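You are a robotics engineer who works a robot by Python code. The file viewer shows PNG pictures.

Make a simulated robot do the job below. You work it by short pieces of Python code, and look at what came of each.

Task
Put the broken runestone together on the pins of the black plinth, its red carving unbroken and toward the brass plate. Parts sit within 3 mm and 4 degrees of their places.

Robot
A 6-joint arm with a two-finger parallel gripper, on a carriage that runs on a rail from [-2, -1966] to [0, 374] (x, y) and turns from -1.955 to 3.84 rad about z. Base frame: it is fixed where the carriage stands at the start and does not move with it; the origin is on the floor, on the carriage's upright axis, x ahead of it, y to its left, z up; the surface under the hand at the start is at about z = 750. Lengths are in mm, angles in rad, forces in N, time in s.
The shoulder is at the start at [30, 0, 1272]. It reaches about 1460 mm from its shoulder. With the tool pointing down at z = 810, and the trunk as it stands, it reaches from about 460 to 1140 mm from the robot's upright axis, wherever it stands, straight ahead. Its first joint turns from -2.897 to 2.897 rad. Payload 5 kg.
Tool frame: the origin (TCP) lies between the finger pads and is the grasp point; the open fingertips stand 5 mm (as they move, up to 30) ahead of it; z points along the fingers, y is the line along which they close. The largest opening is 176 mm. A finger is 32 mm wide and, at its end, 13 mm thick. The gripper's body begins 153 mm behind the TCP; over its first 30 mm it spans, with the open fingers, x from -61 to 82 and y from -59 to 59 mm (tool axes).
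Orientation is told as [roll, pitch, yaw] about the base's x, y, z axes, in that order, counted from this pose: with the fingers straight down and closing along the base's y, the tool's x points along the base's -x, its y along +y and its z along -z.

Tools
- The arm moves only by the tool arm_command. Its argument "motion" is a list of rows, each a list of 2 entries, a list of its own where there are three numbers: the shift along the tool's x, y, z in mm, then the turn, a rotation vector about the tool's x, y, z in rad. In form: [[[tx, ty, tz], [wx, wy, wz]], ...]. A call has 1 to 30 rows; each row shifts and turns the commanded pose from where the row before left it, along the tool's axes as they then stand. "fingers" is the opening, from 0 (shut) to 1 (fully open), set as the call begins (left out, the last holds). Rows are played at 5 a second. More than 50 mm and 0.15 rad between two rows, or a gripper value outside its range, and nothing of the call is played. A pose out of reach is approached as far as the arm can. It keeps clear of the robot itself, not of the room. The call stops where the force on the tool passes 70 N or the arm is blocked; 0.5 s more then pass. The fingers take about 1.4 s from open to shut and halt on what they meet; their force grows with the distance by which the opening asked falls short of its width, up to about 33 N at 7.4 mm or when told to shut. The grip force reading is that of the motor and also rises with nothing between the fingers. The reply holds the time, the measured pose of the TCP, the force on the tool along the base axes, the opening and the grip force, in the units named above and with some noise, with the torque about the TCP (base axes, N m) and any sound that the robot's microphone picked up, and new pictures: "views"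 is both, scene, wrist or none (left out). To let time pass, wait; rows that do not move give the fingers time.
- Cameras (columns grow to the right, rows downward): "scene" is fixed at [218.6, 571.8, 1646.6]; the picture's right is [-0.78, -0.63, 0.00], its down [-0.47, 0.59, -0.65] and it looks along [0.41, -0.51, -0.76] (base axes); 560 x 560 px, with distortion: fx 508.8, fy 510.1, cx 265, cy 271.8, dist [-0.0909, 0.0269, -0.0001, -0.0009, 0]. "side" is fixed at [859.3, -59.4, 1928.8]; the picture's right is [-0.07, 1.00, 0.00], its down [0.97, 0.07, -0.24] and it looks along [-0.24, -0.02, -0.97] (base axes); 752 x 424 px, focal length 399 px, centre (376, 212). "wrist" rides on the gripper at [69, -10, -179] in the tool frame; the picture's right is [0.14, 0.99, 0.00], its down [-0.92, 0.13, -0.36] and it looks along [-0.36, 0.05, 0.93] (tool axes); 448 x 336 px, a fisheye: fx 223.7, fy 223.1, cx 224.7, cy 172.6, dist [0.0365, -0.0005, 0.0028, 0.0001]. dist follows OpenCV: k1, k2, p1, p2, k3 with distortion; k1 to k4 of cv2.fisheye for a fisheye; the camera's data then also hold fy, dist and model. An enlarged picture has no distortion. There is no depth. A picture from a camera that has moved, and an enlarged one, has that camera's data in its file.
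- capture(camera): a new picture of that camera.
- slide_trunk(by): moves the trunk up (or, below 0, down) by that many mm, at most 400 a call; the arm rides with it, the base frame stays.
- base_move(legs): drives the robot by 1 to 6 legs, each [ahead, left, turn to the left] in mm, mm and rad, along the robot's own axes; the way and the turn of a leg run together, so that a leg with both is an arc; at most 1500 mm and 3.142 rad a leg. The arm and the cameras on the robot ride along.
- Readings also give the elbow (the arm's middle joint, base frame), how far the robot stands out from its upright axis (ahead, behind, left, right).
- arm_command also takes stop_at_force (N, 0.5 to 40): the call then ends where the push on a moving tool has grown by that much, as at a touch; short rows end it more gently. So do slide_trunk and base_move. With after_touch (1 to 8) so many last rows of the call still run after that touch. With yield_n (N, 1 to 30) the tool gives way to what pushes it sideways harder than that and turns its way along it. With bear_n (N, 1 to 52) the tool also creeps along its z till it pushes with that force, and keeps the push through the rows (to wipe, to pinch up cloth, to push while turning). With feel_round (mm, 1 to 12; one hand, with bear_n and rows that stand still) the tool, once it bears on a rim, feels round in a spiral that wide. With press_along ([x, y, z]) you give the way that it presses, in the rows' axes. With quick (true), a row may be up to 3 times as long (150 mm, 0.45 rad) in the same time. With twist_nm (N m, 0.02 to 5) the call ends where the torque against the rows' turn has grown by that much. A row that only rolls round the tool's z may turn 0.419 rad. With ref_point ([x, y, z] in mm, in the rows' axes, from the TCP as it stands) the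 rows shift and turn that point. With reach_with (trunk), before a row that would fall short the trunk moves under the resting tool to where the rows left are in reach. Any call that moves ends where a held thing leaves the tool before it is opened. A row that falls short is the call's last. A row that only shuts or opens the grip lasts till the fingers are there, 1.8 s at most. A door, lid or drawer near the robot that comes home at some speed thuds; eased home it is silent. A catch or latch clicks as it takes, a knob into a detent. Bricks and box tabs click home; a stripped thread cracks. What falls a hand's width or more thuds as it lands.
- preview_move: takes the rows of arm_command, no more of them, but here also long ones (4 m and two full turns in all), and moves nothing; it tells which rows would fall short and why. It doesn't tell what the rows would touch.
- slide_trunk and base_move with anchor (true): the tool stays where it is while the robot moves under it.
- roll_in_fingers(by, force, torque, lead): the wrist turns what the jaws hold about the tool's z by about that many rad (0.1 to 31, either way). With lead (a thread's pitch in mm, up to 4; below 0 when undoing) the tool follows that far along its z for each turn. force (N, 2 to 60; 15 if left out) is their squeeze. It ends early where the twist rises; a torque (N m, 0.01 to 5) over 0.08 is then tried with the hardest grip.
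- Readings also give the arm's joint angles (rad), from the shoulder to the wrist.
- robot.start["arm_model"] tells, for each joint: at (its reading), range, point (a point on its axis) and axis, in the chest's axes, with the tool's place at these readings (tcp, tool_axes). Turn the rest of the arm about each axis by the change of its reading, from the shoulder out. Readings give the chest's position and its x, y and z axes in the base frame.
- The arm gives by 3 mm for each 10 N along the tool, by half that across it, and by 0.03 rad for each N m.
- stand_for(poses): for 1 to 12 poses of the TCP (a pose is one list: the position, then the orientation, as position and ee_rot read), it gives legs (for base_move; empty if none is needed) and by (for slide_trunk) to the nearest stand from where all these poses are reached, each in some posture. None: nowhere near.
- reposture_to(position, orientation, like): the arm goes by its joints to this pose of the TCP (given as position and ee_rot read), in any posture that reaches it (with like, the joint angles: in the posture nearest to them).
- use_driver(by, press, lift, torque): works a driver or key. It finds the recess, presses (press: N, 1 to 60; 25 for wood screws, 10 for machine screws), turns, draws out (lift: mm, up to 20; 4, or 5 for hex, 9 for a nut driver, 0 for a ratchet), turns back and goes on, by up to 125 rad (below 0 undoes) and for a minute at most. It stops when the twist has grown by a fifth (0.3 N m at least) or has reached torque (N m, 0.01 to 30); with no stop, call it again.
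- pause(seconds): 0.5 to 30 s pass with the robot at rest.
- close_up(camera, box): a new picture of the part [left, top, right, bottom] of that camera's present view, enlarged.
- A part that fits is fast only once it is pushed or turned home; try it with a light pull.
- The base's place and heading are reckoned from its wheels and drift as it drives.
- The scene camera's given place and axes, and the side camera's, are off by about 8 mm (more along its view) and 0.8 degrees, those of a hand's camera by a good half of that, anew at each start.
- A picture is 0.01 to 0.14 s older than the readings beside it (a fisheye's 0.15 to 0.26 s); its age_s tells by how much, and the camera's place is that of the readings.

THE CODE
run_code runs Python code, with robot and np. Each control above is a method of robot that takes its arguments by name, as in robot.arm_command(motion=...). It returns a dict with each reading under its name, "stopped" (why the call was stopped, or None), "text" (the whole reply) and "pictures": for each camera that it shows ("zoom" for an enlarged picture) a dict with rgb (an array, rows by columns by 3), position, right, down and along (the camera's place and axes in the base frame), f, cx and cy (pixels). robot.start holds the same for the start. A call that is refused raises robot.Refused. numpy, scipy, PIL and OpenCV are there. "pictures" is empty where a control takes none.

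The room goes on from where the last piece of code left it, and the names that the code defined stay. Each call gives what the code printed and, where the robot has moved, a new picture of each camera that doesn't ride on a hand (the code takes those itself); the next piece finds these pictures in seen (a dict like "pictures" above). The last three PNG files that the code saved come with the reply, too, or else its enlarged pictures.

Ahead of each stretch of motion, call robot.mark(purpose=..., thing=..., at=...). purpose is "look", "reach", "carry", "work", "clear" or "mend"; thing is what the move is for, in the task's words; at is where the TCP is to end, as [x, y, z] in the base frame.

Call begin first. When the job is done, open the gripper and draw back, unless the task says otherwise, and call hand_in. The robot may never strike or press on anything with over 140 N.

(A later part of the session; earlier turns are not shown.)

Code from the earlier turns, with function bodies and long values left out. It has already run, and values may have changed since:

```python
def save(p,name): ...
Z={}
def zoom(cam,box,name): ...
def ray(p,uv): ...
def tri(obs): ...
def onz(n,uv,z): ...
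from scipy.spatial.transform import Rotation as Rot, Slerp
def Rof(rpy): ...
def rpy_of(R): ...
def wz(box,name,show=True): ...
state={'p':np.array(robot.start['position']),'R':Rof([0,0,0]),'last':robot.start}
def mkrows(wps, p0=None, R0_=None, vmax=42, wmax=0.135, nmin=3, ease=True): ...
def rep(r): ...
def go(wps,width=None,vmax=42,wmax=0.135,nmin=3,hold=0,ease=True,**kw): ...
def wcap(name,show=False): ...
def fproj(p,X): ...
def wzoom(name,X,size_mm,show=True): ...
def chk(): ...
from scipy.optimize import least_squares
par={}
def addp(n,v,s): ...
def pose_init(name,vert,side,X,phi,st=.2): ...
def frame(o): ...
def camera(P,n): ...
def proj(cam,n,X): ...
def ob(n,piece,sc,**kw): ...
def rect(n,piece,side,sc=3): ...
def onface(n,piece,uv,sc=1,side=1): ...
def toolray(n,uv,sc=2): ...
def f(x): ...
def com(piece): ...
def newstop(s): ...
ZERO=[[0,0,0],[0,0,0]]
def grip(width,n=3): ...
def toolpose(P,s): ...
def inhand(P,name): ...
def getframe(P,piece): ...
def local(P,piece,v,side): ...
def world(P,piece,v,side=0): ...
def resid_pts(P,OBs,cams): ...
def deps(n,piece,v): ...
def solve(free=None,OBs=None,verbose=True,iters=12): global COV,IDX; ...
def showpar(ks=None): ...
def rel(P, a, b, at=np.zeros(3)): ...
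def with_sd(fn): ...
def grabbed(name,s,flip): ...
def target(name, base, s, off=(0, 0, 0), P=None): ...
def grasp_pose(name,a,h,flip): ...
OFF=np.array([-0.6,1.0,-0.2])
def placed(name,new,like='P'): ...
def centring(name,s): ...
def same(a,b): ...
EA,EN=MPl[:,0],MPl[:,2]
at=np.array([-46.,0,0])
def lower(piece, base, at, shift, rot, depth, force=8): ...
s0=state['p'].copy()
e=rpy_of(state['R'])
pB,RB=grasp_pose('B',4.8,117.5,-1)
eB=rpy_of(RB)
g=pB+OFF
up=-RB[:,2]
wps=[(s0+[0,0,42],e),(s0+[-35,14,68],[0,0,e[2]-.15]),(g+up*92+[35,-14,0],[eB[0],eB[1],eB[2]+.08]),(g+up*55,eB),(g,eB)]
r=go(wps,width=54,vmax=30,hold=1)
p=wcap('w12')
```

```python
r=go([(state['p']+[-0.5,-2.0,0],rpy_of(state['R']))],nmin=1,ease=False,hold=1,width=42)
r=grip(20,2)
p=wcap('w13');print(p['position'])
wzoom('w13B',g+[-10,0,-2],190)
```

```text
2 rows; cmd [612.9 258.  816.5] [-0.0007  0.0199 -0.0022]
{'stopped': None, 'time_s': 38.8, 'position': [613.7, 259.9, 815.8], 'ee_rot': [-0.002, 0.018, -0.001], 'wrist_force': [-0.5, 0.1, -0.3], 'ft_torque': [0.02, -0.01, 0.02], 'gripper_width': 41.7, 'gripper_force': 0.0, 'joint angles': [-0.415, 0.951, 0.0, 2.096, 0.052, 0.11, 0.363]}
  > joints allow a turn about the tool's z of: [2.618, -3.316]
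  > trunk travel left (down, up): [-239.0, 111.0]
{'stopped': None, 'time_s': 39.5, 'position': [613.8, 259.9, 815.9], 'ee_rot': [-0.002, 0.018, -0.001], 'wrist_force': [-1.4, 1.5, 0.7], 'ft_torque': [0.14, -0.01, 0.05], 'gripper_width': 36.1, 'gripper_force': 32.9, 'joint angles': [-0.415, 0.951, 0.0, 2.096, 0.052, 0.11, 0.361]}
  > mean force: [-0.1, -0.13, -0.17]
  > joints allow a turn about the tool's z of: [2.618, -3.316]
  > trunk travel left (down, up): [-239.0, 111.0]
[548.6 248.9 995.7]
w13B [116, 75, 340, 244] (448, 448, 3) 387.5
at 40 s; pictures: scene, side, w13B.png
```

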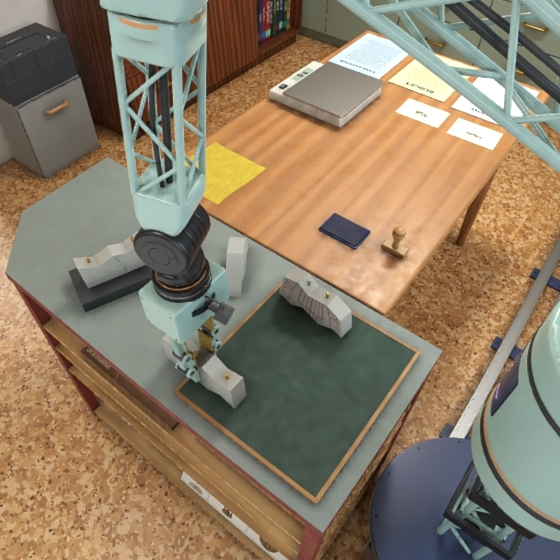

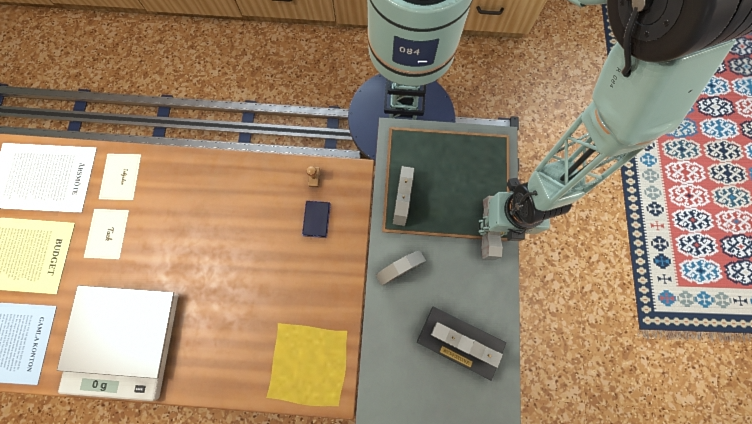

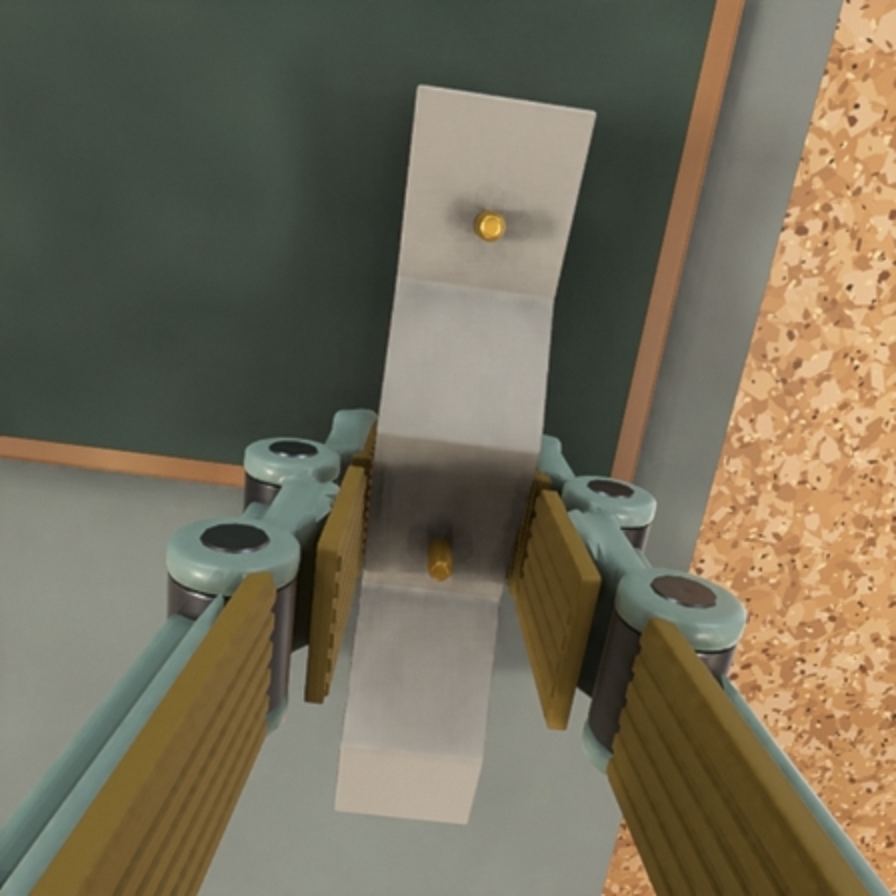

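```python
newstop('w13');grabbed('B','w13',-1)
ob('w13B','B@w13',2,f2_0=(418,85),b2_0=(596,112),f2_1=(397,280),b2_1=(555,300),f2_2=(376,434),b2_2=(541,454),f2_3=(363,584),b2_3=(501,600),f2_4=(341,745),b2_4=(482,760),f2_5=(335,810),b2_5=(467,823),pB0=(490,227),pB1=(441,571))
NEW=['w13B'];SD=solve();showpar(['hB'])
pT,RT=target('B','P','w13',off=(-0.3,1.5,-0.4));eT=rpy_of(RT);print(pT,eT)
s0=state['p'].copy();e=rpy_of(state['R']);OFF2=np.array([-1.0,-0.3,0.3]);hov=pT+OFF2+[0,0,23]
wps=[(s0+[0,0,45],e),([680,243,935],[0,0.01,0.25]),(pT+[-30,6,62],[eT[0],eT[1],eT[2]-.04]),(hov+[0,0,15],eT),(hov,eT)]
rows,_,_=mkrows(wps,vmax=28);print(len(rows),robot.preview_move(motion=rows)['text'])
robot.mark(purpose='carry',thing='second-row piece of the runestone',at=(pT+OFF2).round(1).tolist())
r=go(wps,vmax=28,hold=2)
p=wcap('w14');print(p['position'])
wzoom('w14B',np.array(r['position'])+[0,0,-20]-EA*15,230)
zoom('scene',[50,190,180,320],'s14');Z['s14']['cam']='scene'
zoom('side',[395,300,535,385],'d14');Z['d14']['cam']='side'
```

```text
it 3 cost 292.1 median px 0.66 n 512
  big ('sD', 'D', '1_1', -1) [ 3.3 -4.4]
  big ('w3D', 'D', '1_0', -1) [ 4.  -0.9]
hB [  6.2066   0.0471 115.9458   0.003   -0.0004  -0.0075] [0.7616 1.0386 1.3655 0.0074 0.0023 0.006 ]
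[934.1065 187.8273 895.3643] [-0.0035 -0.0071  1.1868]
18 every row is in reach
20 rows; cmd [933.1 187.5 918.7] [-0.0035 -0.0071  1.1868]
{'stopped': None, 'time_s': 43.7, 'position': [932.7, 188.0, 918.4], 'ee_rot': [-0.001, -0.01, 1.185], 'wrist_force': [0.1, 0.7, -4.6], 'ft_torque': [-0.01, -0.04, 0.0], 'gripper_width': 36.1, 'gripper_force': 32.6, 'joint angles': [-0.204, 1.016, 0.0, 1.405, 0.009, 0.714, -0.988]}
  > mean force: [-0.34, 0.17, -5.13]
  > joints allow a turn about the tool's z of: [4.014, -1.92]
  > trunk travel left (down, up): [-239.0, 111.0]
[ 915.6  118.5 1098. ]
w14B [104, 56, 352, 242] (448, 448, 3) 332.7
s14 (560, 560, 3) {'position': array([ 218.6,  571.8, 1646.6]), 'right': array([-0.7806, -0.6251,  0.    ]), 'down': array([-0.4739,  0.5918, -0.6521]), 'along': array([ 0.4076, -0.509 , -0.7581]), 'f': 2134.2, 'cx': 917.1, 'cy': 351.5, 'age_s': 0.12}
d14 (424, 752, 3) {'position': array([ 859.3,  -59.4, 1928.8]), 'right': array([-0.0731,  0.9973,  0.    ]), 'down': array([ 0.9692,  0.071 , -0.236 ]), 'along': array([-0.2354, -0.0172, -0.9717]), 'f': 1989.3, 'cx': -68.0, 'cy': -439.0, 'age_s': 0.101}
at 44 s; pictures: scene, side, w14B.png, s14.png, d14.png
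```

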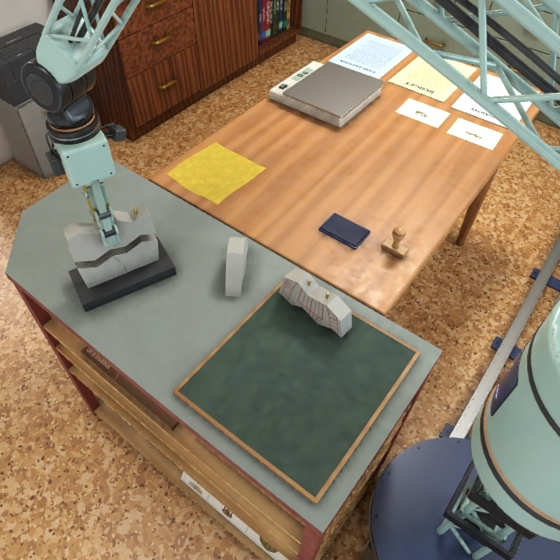

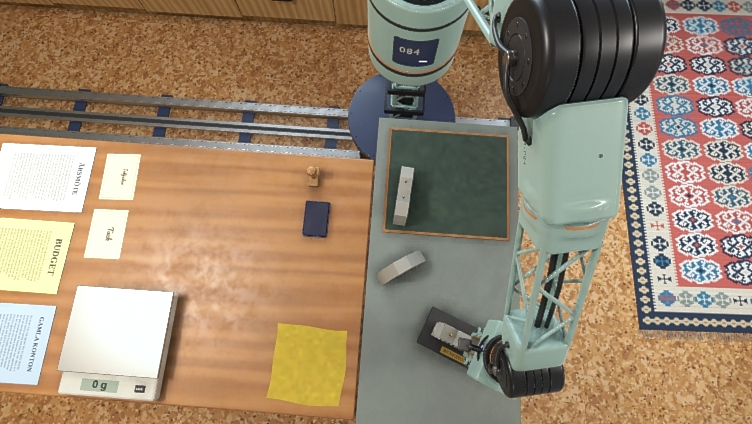

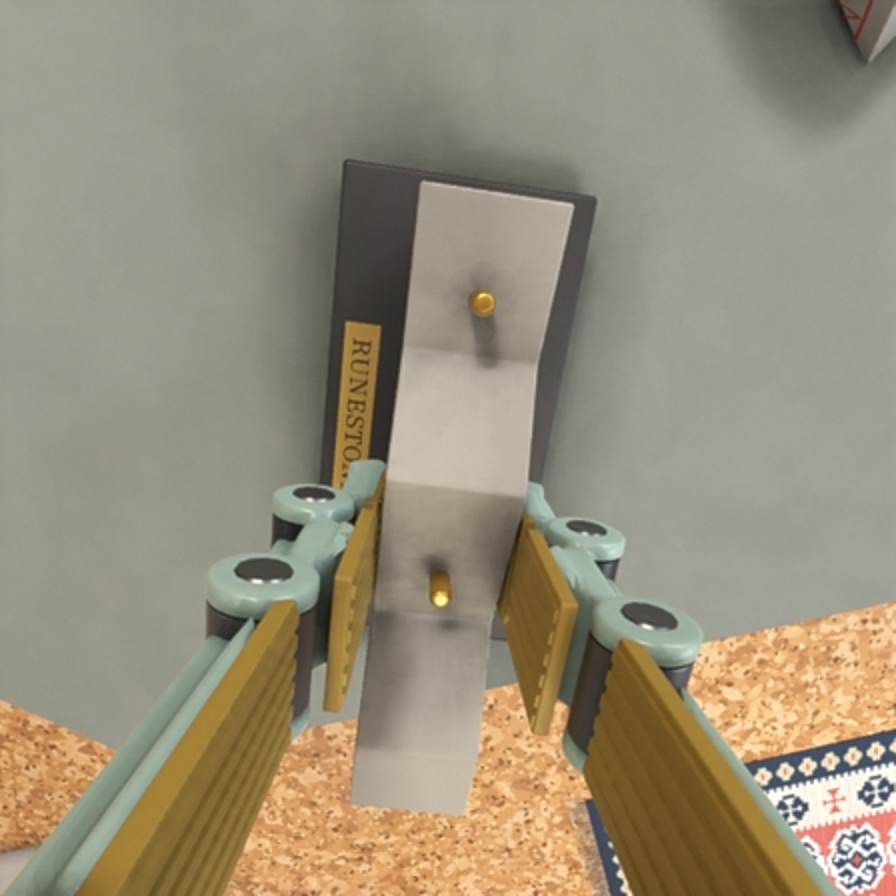

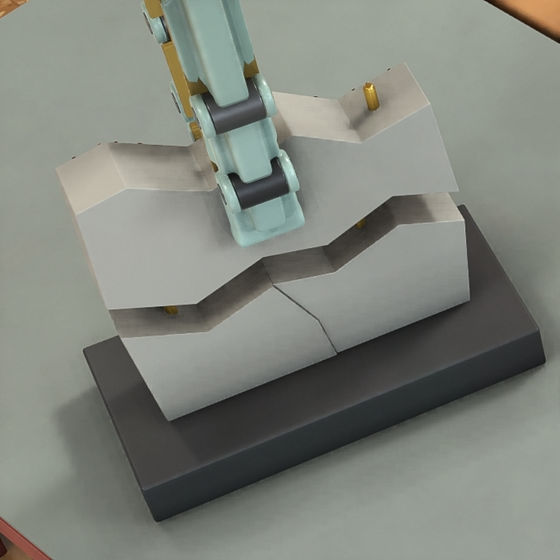

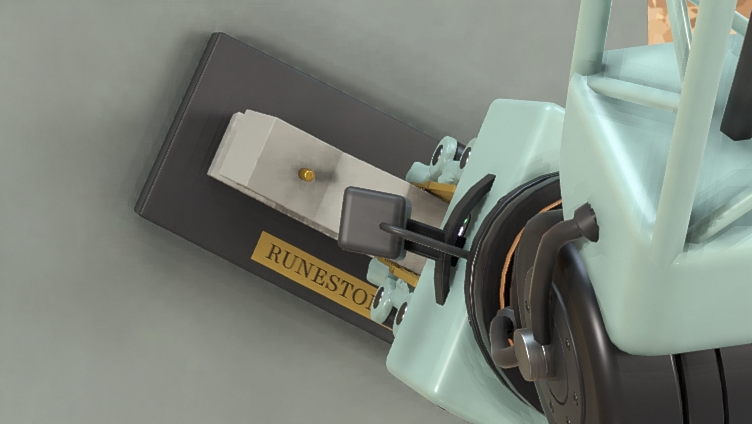

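```python
newstop('w14')
ob('w14B','B@w14',2,f2_0=(421,181),b2_0=(574,203),f2_1=(403,347),b2_1=(539,364),f2_2=(386,481),b2_2=(528,497),f2_3=(374,610),b2_3=(493,622),f2_4=(357,747),b2_4=(477,759),f2_5=(352,804),b2_5=(464,815),pB0=(483,302),pB1=(440,599))
ob('w14B','P',2,c2=(345,159),c3=(597,197),q3=(345,321),q4=(381,325))
ob('s14','B@w14',1,b1_0=(458,191),b1_1=(392,196),b1_2=(326,245),b1_3=(263,257),b1_4=(197,303),b1_5=(108,309),b2_5=(76,214),f2_5=(55,168),b2_4=(126,189),f2_4=(106,143),b2_0=(430,103),f2_0=(405,62),b2_1=(360,142),f2_1=(337,100),pB0=(370,87))
ob('s14','Dp',1,b1_0=(465,221),bBL=(470,300),b1_1=(398,224),b1_2=(335,272))
ob('s14','Cp',1,b1_3=(272,284),b1_4=(206,331),b1_5=(120,336),bBR=(169,420))
ob('d14','B@w14',1,b1_0=(246,110),f1_0=(219,174),b2_0=(277,118),f2_0=(248,188),pB0=(309,175))
NEW=['w14B','s14','d14'];SD=solve();showpar(['hB','sw14'])
def pinoff(P,held,lows):
    O,M=getframe(P,held);Ob,Mb=getframe(P,'P');out=[]
    for low,v in lows:
        x=local(P,low,v,0)-[0,10,0];Ol,Ml=getframe(P,low);out+=list(Mb.T@((O+M@x)-(Ol+Ml@x)))
    return np.array(out)
at=np.array([10.,62,0])
print('B on plinth',*with_sd(lambda P:rel(P,'B@w14','P',at)));print('holes over pins',*with_sd(lambda P:pinoff(P,'B@w14',[('Dp','pD'),('Cp','pC')])))
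print('D on plinth',*with_sd(lambda P:rel(P,'Dp','P',np.array([-41,70,0]))));print('C on plinth',*with_sd(lambda P:rel(P,'Cp','P',np.array([61,60,0]))))
```

```text
it 5 cost 324.5 median px 0.67 n 558
  big ('sD', 'D', '1_1', -1) [ 3.3 -4.3]
  big ('w3D', 'D', '1_0', -1) [ 4.1 -0.9]
  big ('s14', 'B@w14', '1_0', -1) [0.3 2.5]
  big ('s14', 'Cp', '1_3', -1) [1.7 2.2]
  big ('s14', 'Cp', '1_4', -1) [2.7 0.6]
  big ('s14', 'Cp', '1_5', -1) [2.  2.4]
  big ('d14', 'B@w14', '2_0', 1) [-2.1 -1.9]
hB [  6.0965  -0.2423 116.0492  -0.0003  -0.0002  -0.0094] [0.596  0.6322 1.3207 0.0036 0.002  0.0044]
sw14 [-0.3228  0.5865 -1.2587 -0.0005 -0.0013 -0.0016] [0.7063 0.7112 0.5537 0.0019 0.002  0.0021]
B on plinth [-0.0583 24.1833 -1.272  -0.0031 -0.0024  0.0002] [0.2412 0.4251 0.3693 0.004  0.0022 0.0044]
holes over pins [ 0.3893 22.5753 -1.9392 -0.0872 22.9874 -0.592 ] [0.1789 0.3921 0.265  0.1753 0.4444 0.4076]
D on plinth [-0.4492  1.5974  0.5192  0.0111  0.0017  0.0007] [0.2407 0.3782 0.2478 0.0073 0.0032 0.0048]
C on plinth [ 0.0291  1.2073 -0.5497  0.0005  0.0019 -0.0021] [0.1978 0.3255 0.213  0.0046 0.0031 0.0037]
at 44 s; pictures: none, as the robot has not moved
```

```python
robot.mark(purpose='carry',thing='second-row piece of the runestone',at=(state['p']-[0,0,23]).round(1).tolist())
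r=lower('B@w14','P',at,(-0.15,1.0),(0,0.005,0),27,force=10)
p=wcap('w15');print(p['position'])
zoom('scene',[50,190,180,320],'s15');Z['s15']['cam']='scene'
zoom('side',[395,300,535,385],'d15');Z['d15']['cam']='side'
```

```text
10 rows; cmd [934.  187.  891.7] [-0.0035 -0.0071  1.1918]
{'stopped': "stopped in row 10: the force on the tool changed by as much as was asked; the commanded pose now lies on the row's line, as far along as the tool got", 'time_s': 46.5, 'position': [934.1, 187.1, 896.3], 'ee_rot': [-0.002, -0.01, 1.194], 'wrist_force': [0.6, -0.3, -1.2], 'ft_torque': [0.1, -0.02, -0.02], 'gripper_width': 36.1, 'gripper_force': 32.4, 'joint angles': [-0.202, 1.042, 0.0, 1.4, 0.01, 0.691, -1.0]}
  > joints allow a turn about the tool's z of: [4.014, -1.92]
  > trunk travel left (down, up): [-239.0, 111.0]
  > stopped in row 10: the force on the tool changed by as much as was asked; the commanded pose now lies on the row's line, as far along as the tool got
[ 916.   117.  1075.3]
s15 (560, 560, 3) {'position': array([ 218.6,  571.8, 1646.6]), 'right': array([-0.7806, -0.6251,  0.    ]), 'down': array([-0.4739,  0.5918, -0.6521]), 'along': array([ 0.4076, -0.509 , -0.7581]), 'f': 2134.2, 'cx': 917.1, 'cy': 351.5, 'age_s': 0.063}
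d15 (424, 752, 3) {'position': array([ 859.3,  -59.4, 1928.8]), 'right': array([-0.0731,  0.9973,  0.    ]), 'down': array([ 0.9692,  0.071 , -0.236 ]), 'along': array([-0.2354, -0.0172, -0.9717]), 'f': 1989.3, 'cx': -68.0, 'cy': -439.0, 'age_s': 0.11}
at 46 s; pictures: scene, side, s15.png, d15.png
```

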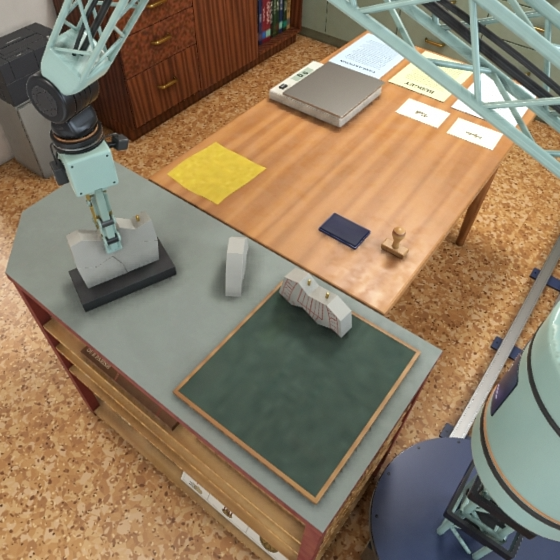

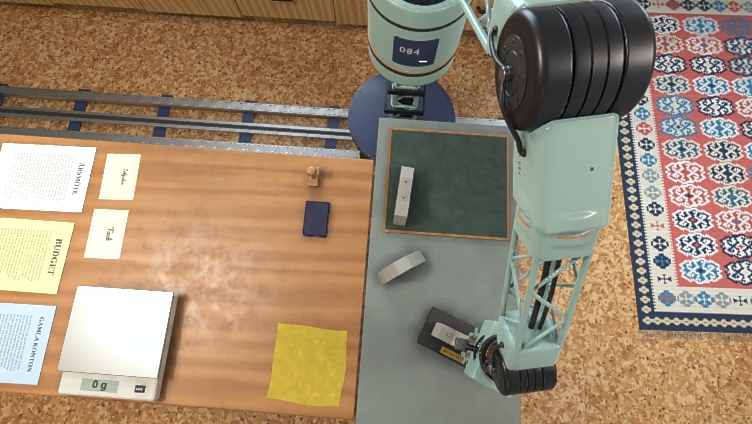

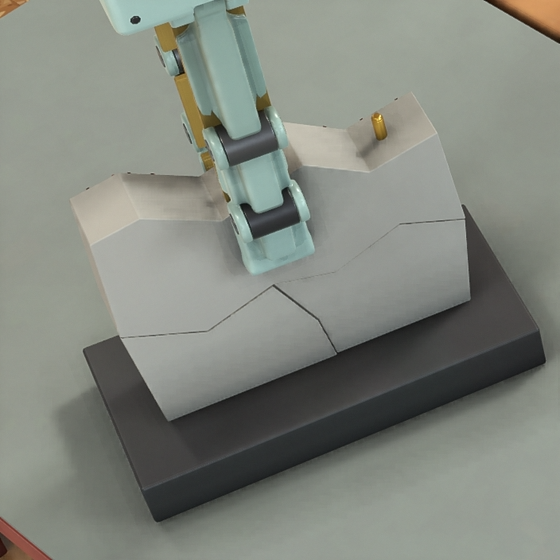

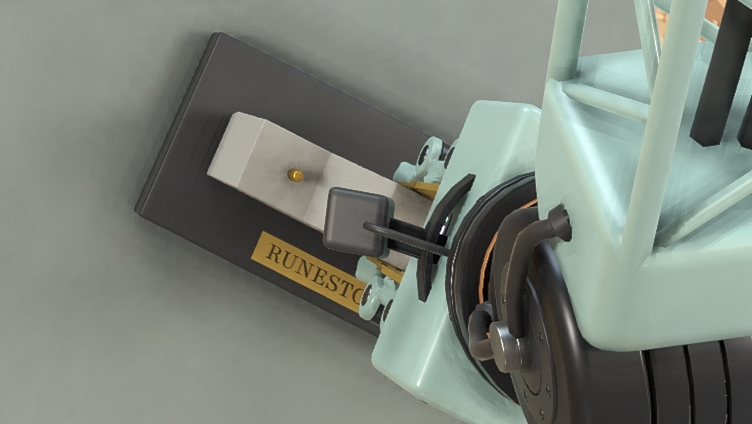

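```python
state['p'][2]=897.5
s0=state['p'].copy();e=rpy_of(state['R'])
robot.mark(purpose='clear',thing='second-row piece of the runestone',at=(s0+[0,0,60]).round(1).tolist())
r=grip(54,1)
pA,RA=grasp_pose('A',-5.2,185.5,1);eA=rpy_of(RA);print(pA,eA)
g=pA+np.array([-0.8,0.3,0]);up=-RA[:,2]
wps=[(s0+[0,0,55],e),(s0+[-40,-15,76],[0,0,e[2]-.12]),(g+up*100+[35,16,0],[eA[0],eA[1],eA[2]+.08]),(g+up*55,eA),(g,eA)]
robot.mark(purpose='reach',thing='third-row piece of the runestone',at=g.round(1).tolist())
r=go(wps,width=54,vmax=30,hold=1)
p=wcap('w16');print(p['position'])
wzoom('w16A',g+[-10,0,-2],190)
zoom('scene',[50,190,180,320],'s16');Z['s16']['cam']='scene'
zoom('side',[395,300,535,385],'d16');Z['d16']['cam']='side'
```

```text
{'stopped': None, 'time_s': 47.2, 'position': [934.1, 187.2, 896.4], 'ee_rot': [-0.002, -0.01, 1.194], 'wrist_force': [0.9, -0.2, 0.5], 'ft_torque': [0.03, 0.03, 0.0], 'gripper_width': 53.5, 'gripper_force': 0.0, 'joint angles': [-0.201, 1.044, 0.0, 1.4, 0.012, 0.691, -1.0]}
  > mean force: [-0.03, -0.06, -0.45]
  > joints allow a turn about the tool's z of: [4.014, -1.92]
  > trunk travel left (down, up): [-239.0, 111.0]
[529.7903  -1.5957 825.8949] [ 0.0003 -0.0448 -0.0874]
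23 rows; cmd [529.   -1.3 825.9] [ 0.0003 -0.0448 -0.0874]
{'stopped': None, 'time_s': 52.0, 'position': [529.2, -1.2, 822.8], 'ee_rot': [-0.002, -0.039, -0.086], 'wrist_force': [0.5, -0.8, -0.1], 'ft_torque': [-0.02, 0.01, -0.01], 'gripper_width': 53.5, 'gripper_force': 0.0, 'joint angles': [-0.002, 0.93, 0.0, 2.438, 0.021, -0.267, 0.068]}
  > joints allow a turn about the tool's z of: [2.967, -2.967]
  > trunk travel left (down, up): [-239.0, 111.0]
[451.9  -4.1 999.4]
w16A [112, 78, 338, 247] (448, 448, 3) 385.1
s16 (560, 560, 3) {'position': array([ 218.6,  571.8, 1646.6]), 'right': array([-0.7806, -0.6251,  0.    ]), 'down': array([-0.4739,  0.5918, -0.6521]), 'along': array([ 0.4076, -0.509 , -0.7581]), 'f': 2134.2, 'cx': 917.1, 'cy': 351.5, 'age_s': 0.067}
d16 (424, 752, 3) {'position': array([ 859.3,  -59.4, 1928.8]), 'right': array([-0.0731,  0.9973,  0.    ]), 'down': array([ 0.9692,  0.071 , -0.236 ]), 'along': array([-0.2354, -0.0172, -0.9717]), 'f': 1989.3, 'cx': -68.0, 'cy': -439.0, 'age_s': 0.114}
at 52 s; pictures: scene, side, w16A.png, s16.png, d16.png
```

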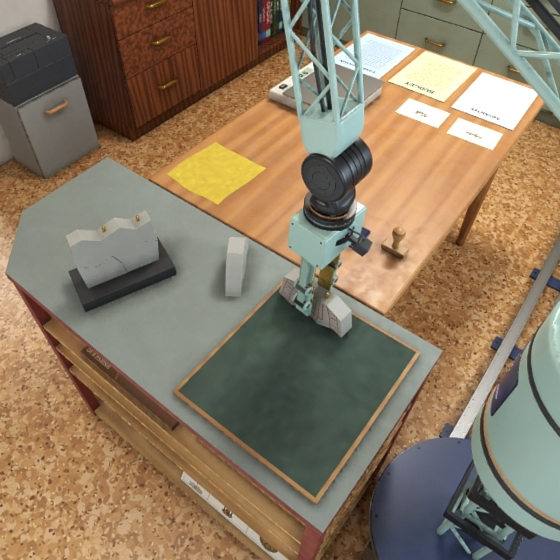

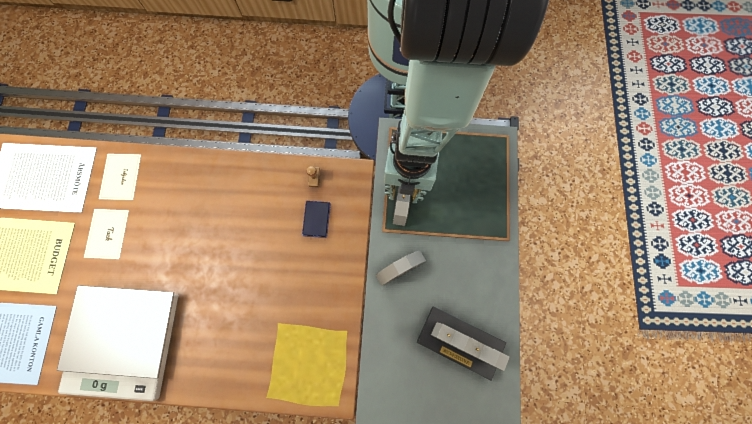

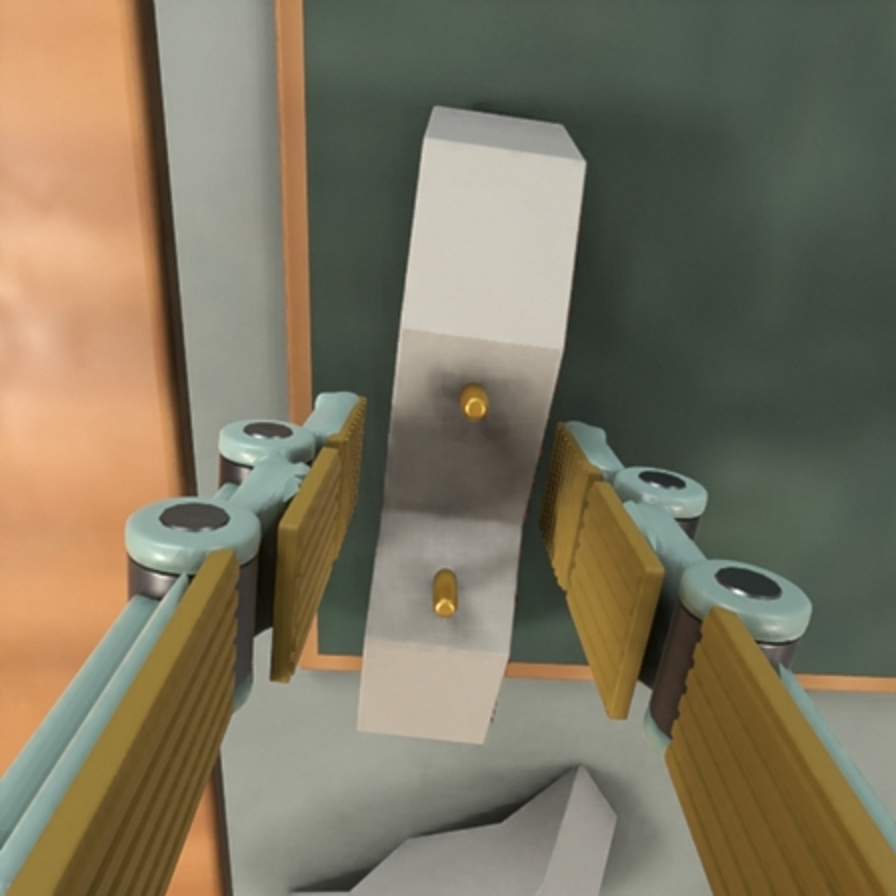

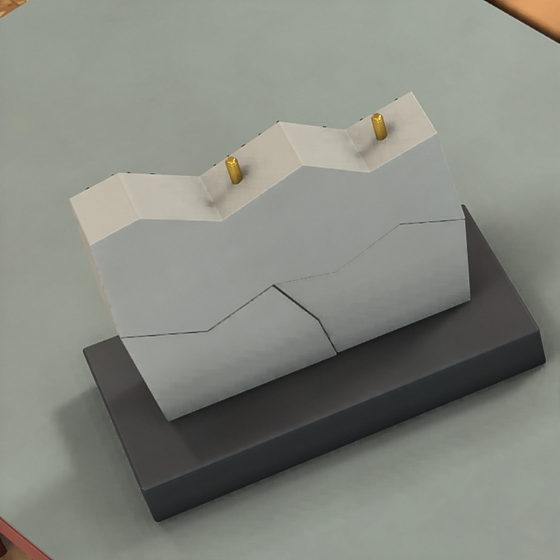

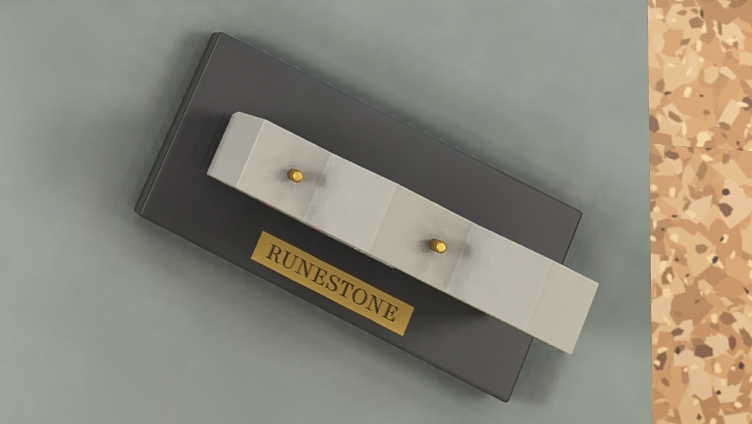

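```python
newstop('w16');placed('B','Bp')
ob('w16A','A',2,b3_4=(424,139),f3_4=(586,160),b3_3=(401,328),f3_3=(563,349),b3_2=(382,507),f3_2=(526,523),b3_1=(363,640),f3_1=(509,654),b3_0=(358,730),f3_0=(483,743),b2_5=(434,105),f2_5=(564,123),pA1=(475,408),pA0=(445,606))
ob('s16','Bp',1,b2_5=(91,245),f2_5=(69,199),b2_4=(141,219),f2_4=(120,173),b2_3=(221,221),f2_3=(199,176),b2_2=(303,165),f2_2=(280,121),b2_1=(369,172),f2_1=(346,129),b2_0=(438,133),f2_0=(413,92),pB0=(378,117),pB1=(232,160),b1_5=(120,337),b1_0=(465,219))
ob('d16','Bp',1,b2_0=(266,120),f2_0=(236,189),b2_1=(331,152),f2_1=(303,221),b2_2=(400,185),f2_2=(370,255),b2_3=(474,223),f2_3=(446,291),b2_4=(555,262),f2_4=(526,332),b2_5=(600,284),f2_5=(572,354),pB0=(297,176),pB1=(440,247),b1_0=(236,112),f1_0=(208,174))
NEW=['w16A','d16','s16'];SD=solve();centring('A','w16')
print('B on plinth',*with_sd(lambda P:rel(P,'Bp','P',np.array([0,120.,0]))))
```

```text
it 6 cost 361.9 median px 0.68 n 604
  big ('sD', 'D', '1_1', -1) [ 3.3 -4.2]
  big ('w3D', 'D', '1_0', -1) [ 4.3 -0.9]
  big ('s16', 'Bp', '1_5', -1) [ 2.3 -1.2]
  big ('d16', 'Bp', '2_2', -1) [-3.2 -1.3]
  big ('d16', 'Bp', '2_2', 1) [-1.5 -2.2]
  big ('d16', 'Bp', '2_4', -1) [-2.7 -1.8]
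  big ('d16', 'Bp', '1_0', 1) [2.8 1.5]
TCP in piece (a,h,n) [ -7.1 185.2   0.8] tool y [-0.0002 -0.0029  1.    ] tool z [ 0.0068 -1.     -0.0029] model tool [531.2  -1.1 825.4] [-0.0022 -0.0415 -0.0878]
B on plinth [-0.6246  2.1865  0.1623 -0.004   0.0052  0.0014] [0.3679 0.3853 0.3074 0.0052 0.0019 0.0043]
at 52 s; pictures: none, as the robot has not moved
```

```python
r=grip(20,2)
p=wcap('w17');print(p['position'])
wzoom('w17A',g+[-10,0,-2],190)
```

```text
{'stopped': None, 'time_s': 53.0, 'position': [529.3, -0.9, 823.3], 'ee_rot': [-0.003, -0.043, -0.088], 'wrist_force': [0.0, 1.3, 1.3], 'ft_torque': [0.34, -0.13, -0.03], 'gripper_width': 36.2, 'gripper_force': 32.9, 'joint angles': [-0.003, 0.93, 0.0, 2.438, 0.026, -0.267, 0.065]}
  > mean force: [0.39, 0.2, 0.32]
  > joints allow a turn about the tool's z of: [2.967, -2.967]
  > trunk travel left (down, up): [-239.0, 111.0]
[453.4  -4.1 999.2]
w17A [112, 75, 339, 245] (448, 448, 3) 381.4
at 53 s; pictures: scene, side, w17A.png
```

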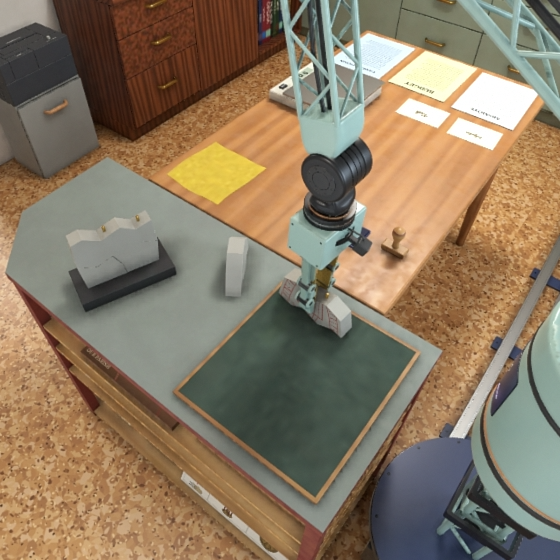

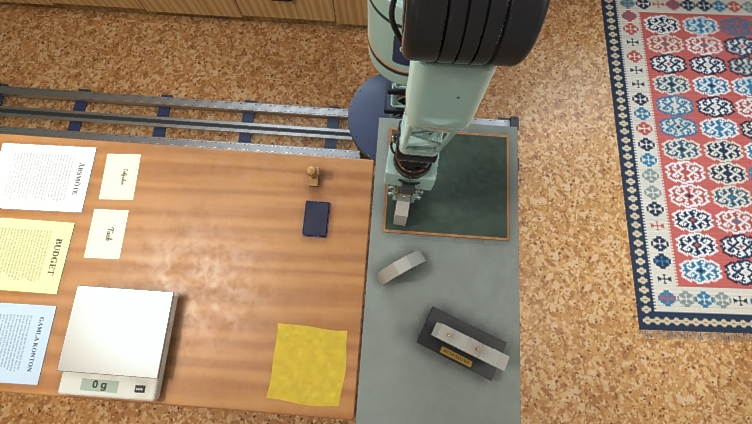

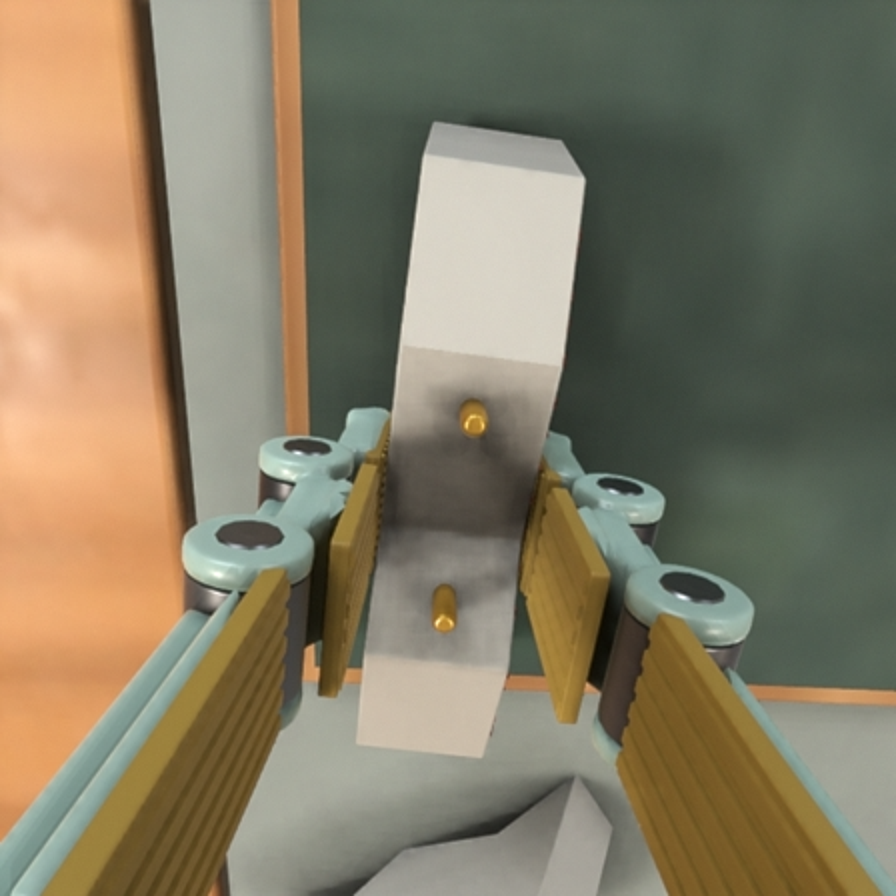

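```python
state['p']=state['p']+[0,0,-2.4]
newstop('w17');grabbed('A','w17',1)
ob('w17A','A@w17',2,b3_4=(424,154),f3_4=(585,177),b3_3=(401,344),f3_3=(562,365),b3_2=(381,525),f3_2=(524,541),b3_1=(362,655),f3_1=(508,668),b3_0=(357,743),f3_0=(482,757),b2_5=(434,122),f2_5=(562,140),pA1=(475,423),pA0=(444,621))
NEW=['w17A'];SD=solve();showpar(['hA'])
pT,RT=target('A','P','w17',off=(-0.6,2.3,0.1));eT=rpy_of(RT);print(pT,eT)
s0=state['p'].copy();e=rpy_of(state['R']);OFF2=np.array([-0.8,0.3,0.3]);hov=pT+OFF2+[0,0,23.5]
wps=[(s0+[0,0,60],e),([590,28,960],[0,-0.03,-0.35]),(pT+[-45,-20,62],[eT[0],eT[1],eT[2]+.1]),(hov+[0,0,15],eT),(hov,eT)]
rows,_,_=mkrows(wps,vmax=29);print(len(rows),robot.preview_move(motion=rows)['text'])
robot.mark(purpose='carry',thing='third-row piece of the runestone',at=(pT+OFF2).round(1).tolist())
r=go(wps,vmax=29,hold=2)
p=wcap('w18');print(p['position'])
wzoom('w18A',np.array(r['position'])+[0,0,-20]+EA*15,220)
zoom('scene',[40,150,190,320],'s18');Z['s18']['cam']='scene'
zoom('side',[395,300,535,385],'d18');Z['d18']['cam']='side'
```

```text
it 3 cost 367.8 median px 0.68 n 618
  big ('sD', 'D', '1_1', -1) [ 3.3 -4.2]
  big ('w3D', 'D', '1_0', -1) [ 4.3 -0.9]
hA [  4.9912   0.0947 183.7514  -0.0026  -0.0009  -0.0082] [0.8202 0.9987 1.333  0.0047 0.0026 0.0054]
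[930.6355 176.0447 963.6851] [-0.002   0.0077 -1.955 ]
23 would fall short: row 6, 7, 8, 9, 10, 11, 12, 13 (row 6: the arm can't take that pose from this posture; short by 16.0 mm and 0.052 rad; another posture of the arm reaches the last pose; with reach_with the robot looks for a place from which the rows are in reach)
25 rows; cmd [929.8 176.3 987.5] [-0.002   0.0077 -1.955 ]
{'stopped': None, 'time_s': 55.0, 'position': [557.2, 14.4, 935.4], 'ee_rot': [0.009, -0.038, -0.211], 'wrist_force': [-0.3, -0.3, -4.7], 'ft_torque': [-0.07, 0.06, -0.03], 'gripper_width': 36.2, 'gripper_force': 32.4, 'joint angles': [-0.028, 0.707, 0.0, 2.405, 0.236, -0.009, 0.002]}
  > out of reach, approached as far as the arm can: row 6 (row 6: the arm can't take that pose from this posture; short by 17.0 mm and 0.052 rad)
  > joints allow a turn about the tool's z of: [5.585, -3.665]
  > trunk travel left (down, up): [-239.0, 111.0]
[ 480.9   19.  1112.4]
w18A [125, 81, 355, 254] (448, 448, 3) 376.4
s18 (560, 560, 3) {'position': array([ 218.6,  571.8, 1646.6]), 'right': array([-0.7806, -0.6251,  0.    ]), 'down': array([-0.4739,  0.5918, -0.6521]), 'along': array([ 0.4076, -0.509 , -0.7581]), 'f': 1647.2, 'cx': 773.4, 'cy': 401.6, 'age_s': 0.123}
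d18 (424, 752, 3) {'position': array([ 859.3,  -59.4, 1928.8]), 'right': array([-0.0731,  0.9973,  0.    ]), 'down': array([ 0.9692,  0.071 , -0.236 ]), 'along': array([-0.2354, -0.0172, -0.9717]), 'f': 1989.3, 'cx': -68.0, 'cy': -439.0, 'age_s': 0.103}
at 55 s; pictures: scene, side, w18A.png, s18.png, d18.png
```

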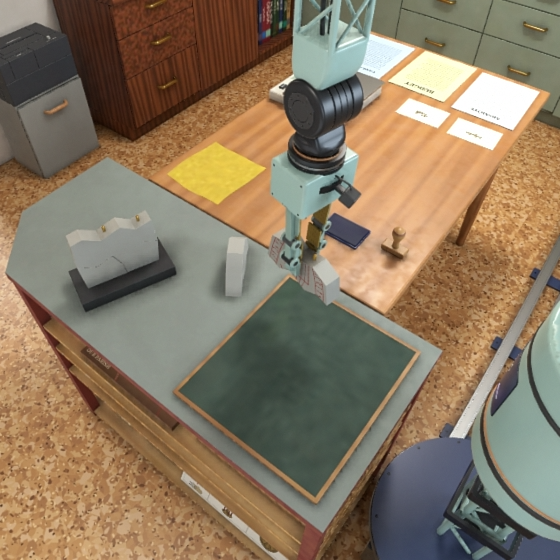

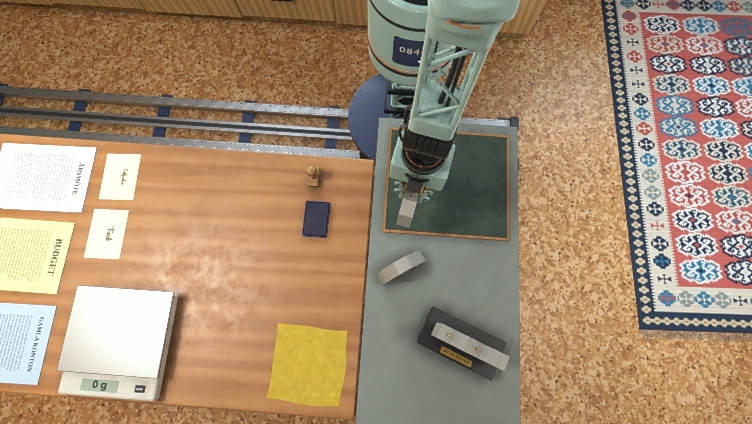

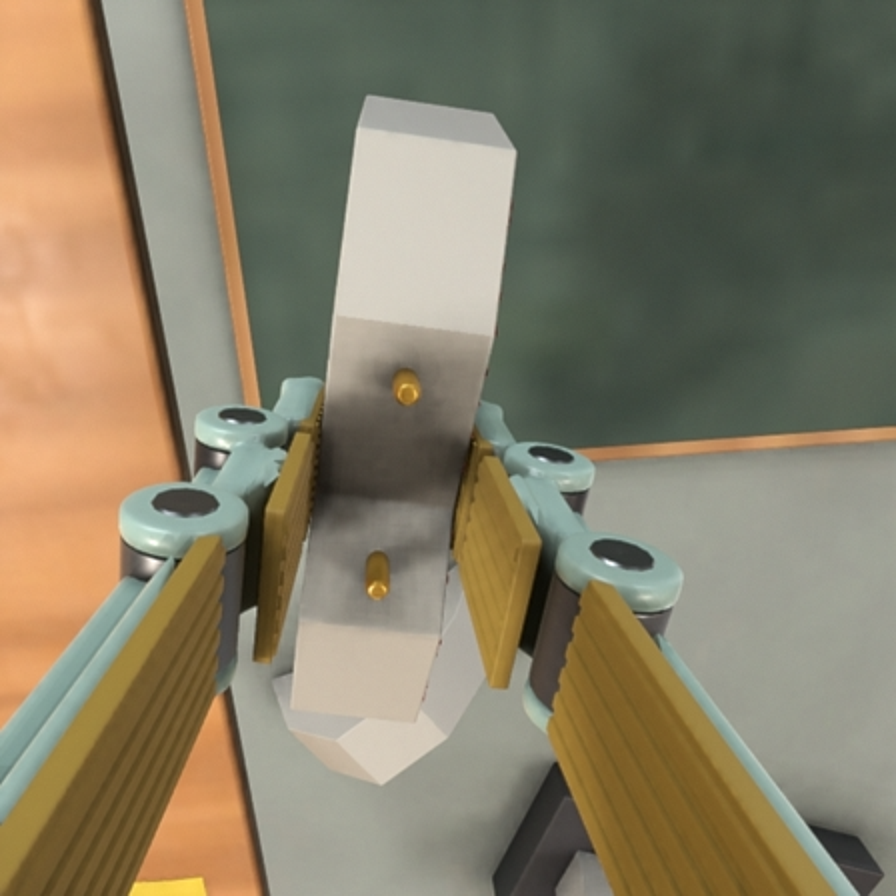

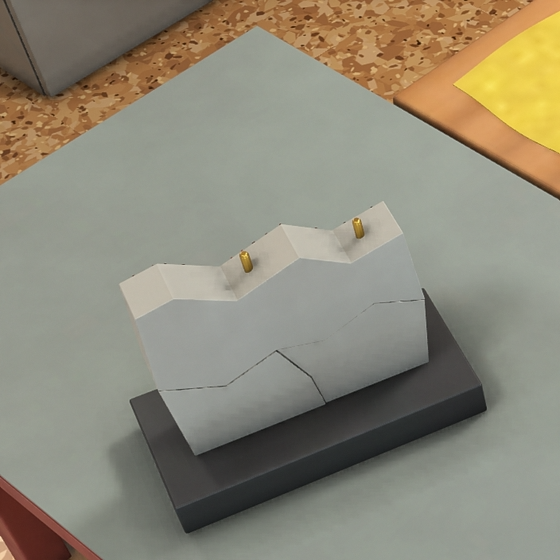

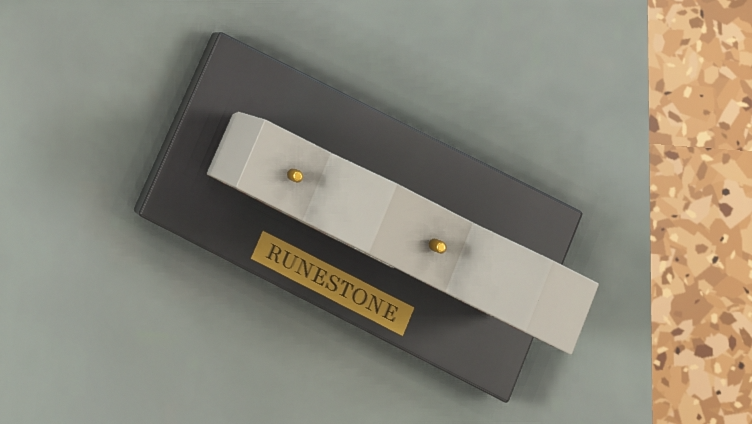

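```python
state['p']=np.array(r['position']);state['R']=Rof(r['ee_rot'])
wps=[([605,36,968],[0,0,-0.36]),(pT+[-45,-20,64],[0,0,eT[2]+.1]),(hov+[0,0,20],eT),(hov+[0,0,4],eT)]
rows,_,_=mkrows(wps,vmax=29);pv=robot.preview_move(motion=rows);print(len(rows),pv)
```

```text
19 {'stopped': None, 'text': "would fall short: row 1, 2, 3 (row 1: the arm can't take that pose from this posture; short by 9.0 mm and 0.017 rad; another posture of the arm reaches the last pose; with reach_with the robot looks for a place from which the rows are in reach)", 'would fall short': "row 1, 2, 3 (row 1: the arm can't take that pose from this posture; short by 9.0 mm and 0.017 rad; another posture of the arm reaches the last pose; with reach_with the robot looks for a place from which the rows are in reach)", 'pictures': {}}
at 55 s; pictures: scene, side
```

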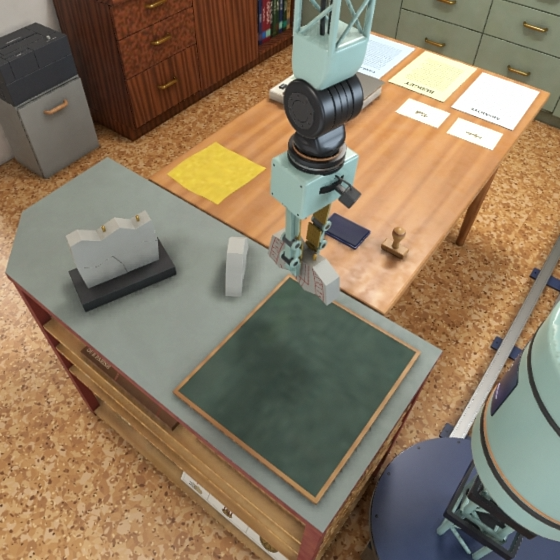

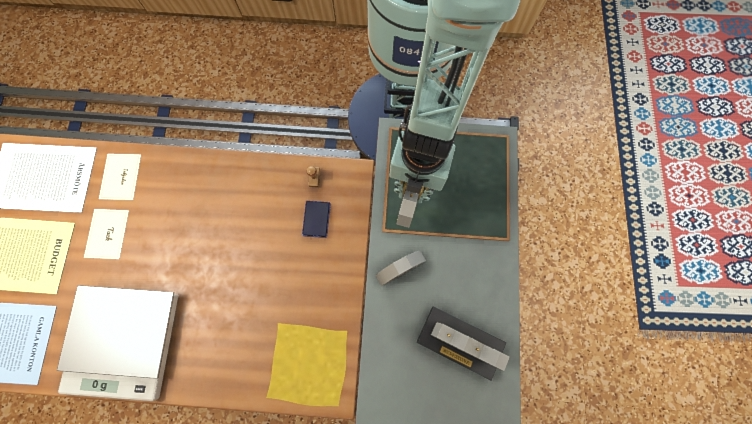

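```python
AM=robot.start['arm_model']
def fk(q):
    p=np.array(AM['tcp'],float);R=np.array(AM['tool_axes'],float).T
    for j in range(6,-1,-1):
        ax=np.array(AM['axis'][j],float)
        if not ax.any(): continue
        Q=Rot.from_rotvec(ax/np.linalg.norm(ax)*(q[j]-AM['at'][j])).as_matrix();c=np.array(AM['point'][j]);p=c+Q@(p-c);R=Q@R
    return p+np.array(robot.start['chest position']),R
q0=np.array(r['joint angles']);p,R=fk(q0);print(p,rpy_of(R))
def ik(p,R,q):
    def f(x):
        a,b=fk(np.insert(x,2,0));return np.r_[(a-p)/300,Rot.from_matrix(b@R.T).as_rotvec()]
    return np.insert(least_squares(f,np.delete(q,2)).x,2,0)
q1=ik(np.array([630,48,975.]),Rof([0,0,-0.5]),q0*[1,1,1,1,0,0,1]+[0,0,0,0,0,.2,.4]);print(q1)
def rows_from(poses,p,R):
    rows=[]
    for a,b in poses:
        rows.append([(R.T@(a-p)).tolist(),Rot.from_matrix(R.T@b).as_rotvec().tolist()]);p,R=a,b
    return rows
for ts in([.1,.35,.67,1],[.25,.6,1],[.35,.7,1]):
    poses=[fk(q0+(q1-q0)*t) for t in ts];rows=rows_from(poses,*fk(q0));print(ts,robot.preview_move(motion=rows)['text'])
print(robot.preview_move(motion=[ZERO])['text'])
```

```text
[557.3921  14.2828 934.4323] [ 0.007  -0.0377 -0.2103]
[-0.0795  0.672   0.      2.2139  0.      0.2556  0.5793]
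[0.1, 0.35, 0.67, 1] every row is in reach
[0.25, 0.6, 1] every row is in reach
[0.35, 0.7, 1] every row is in reach
every row is in reach
at 55 s; pictures: scene, side
```

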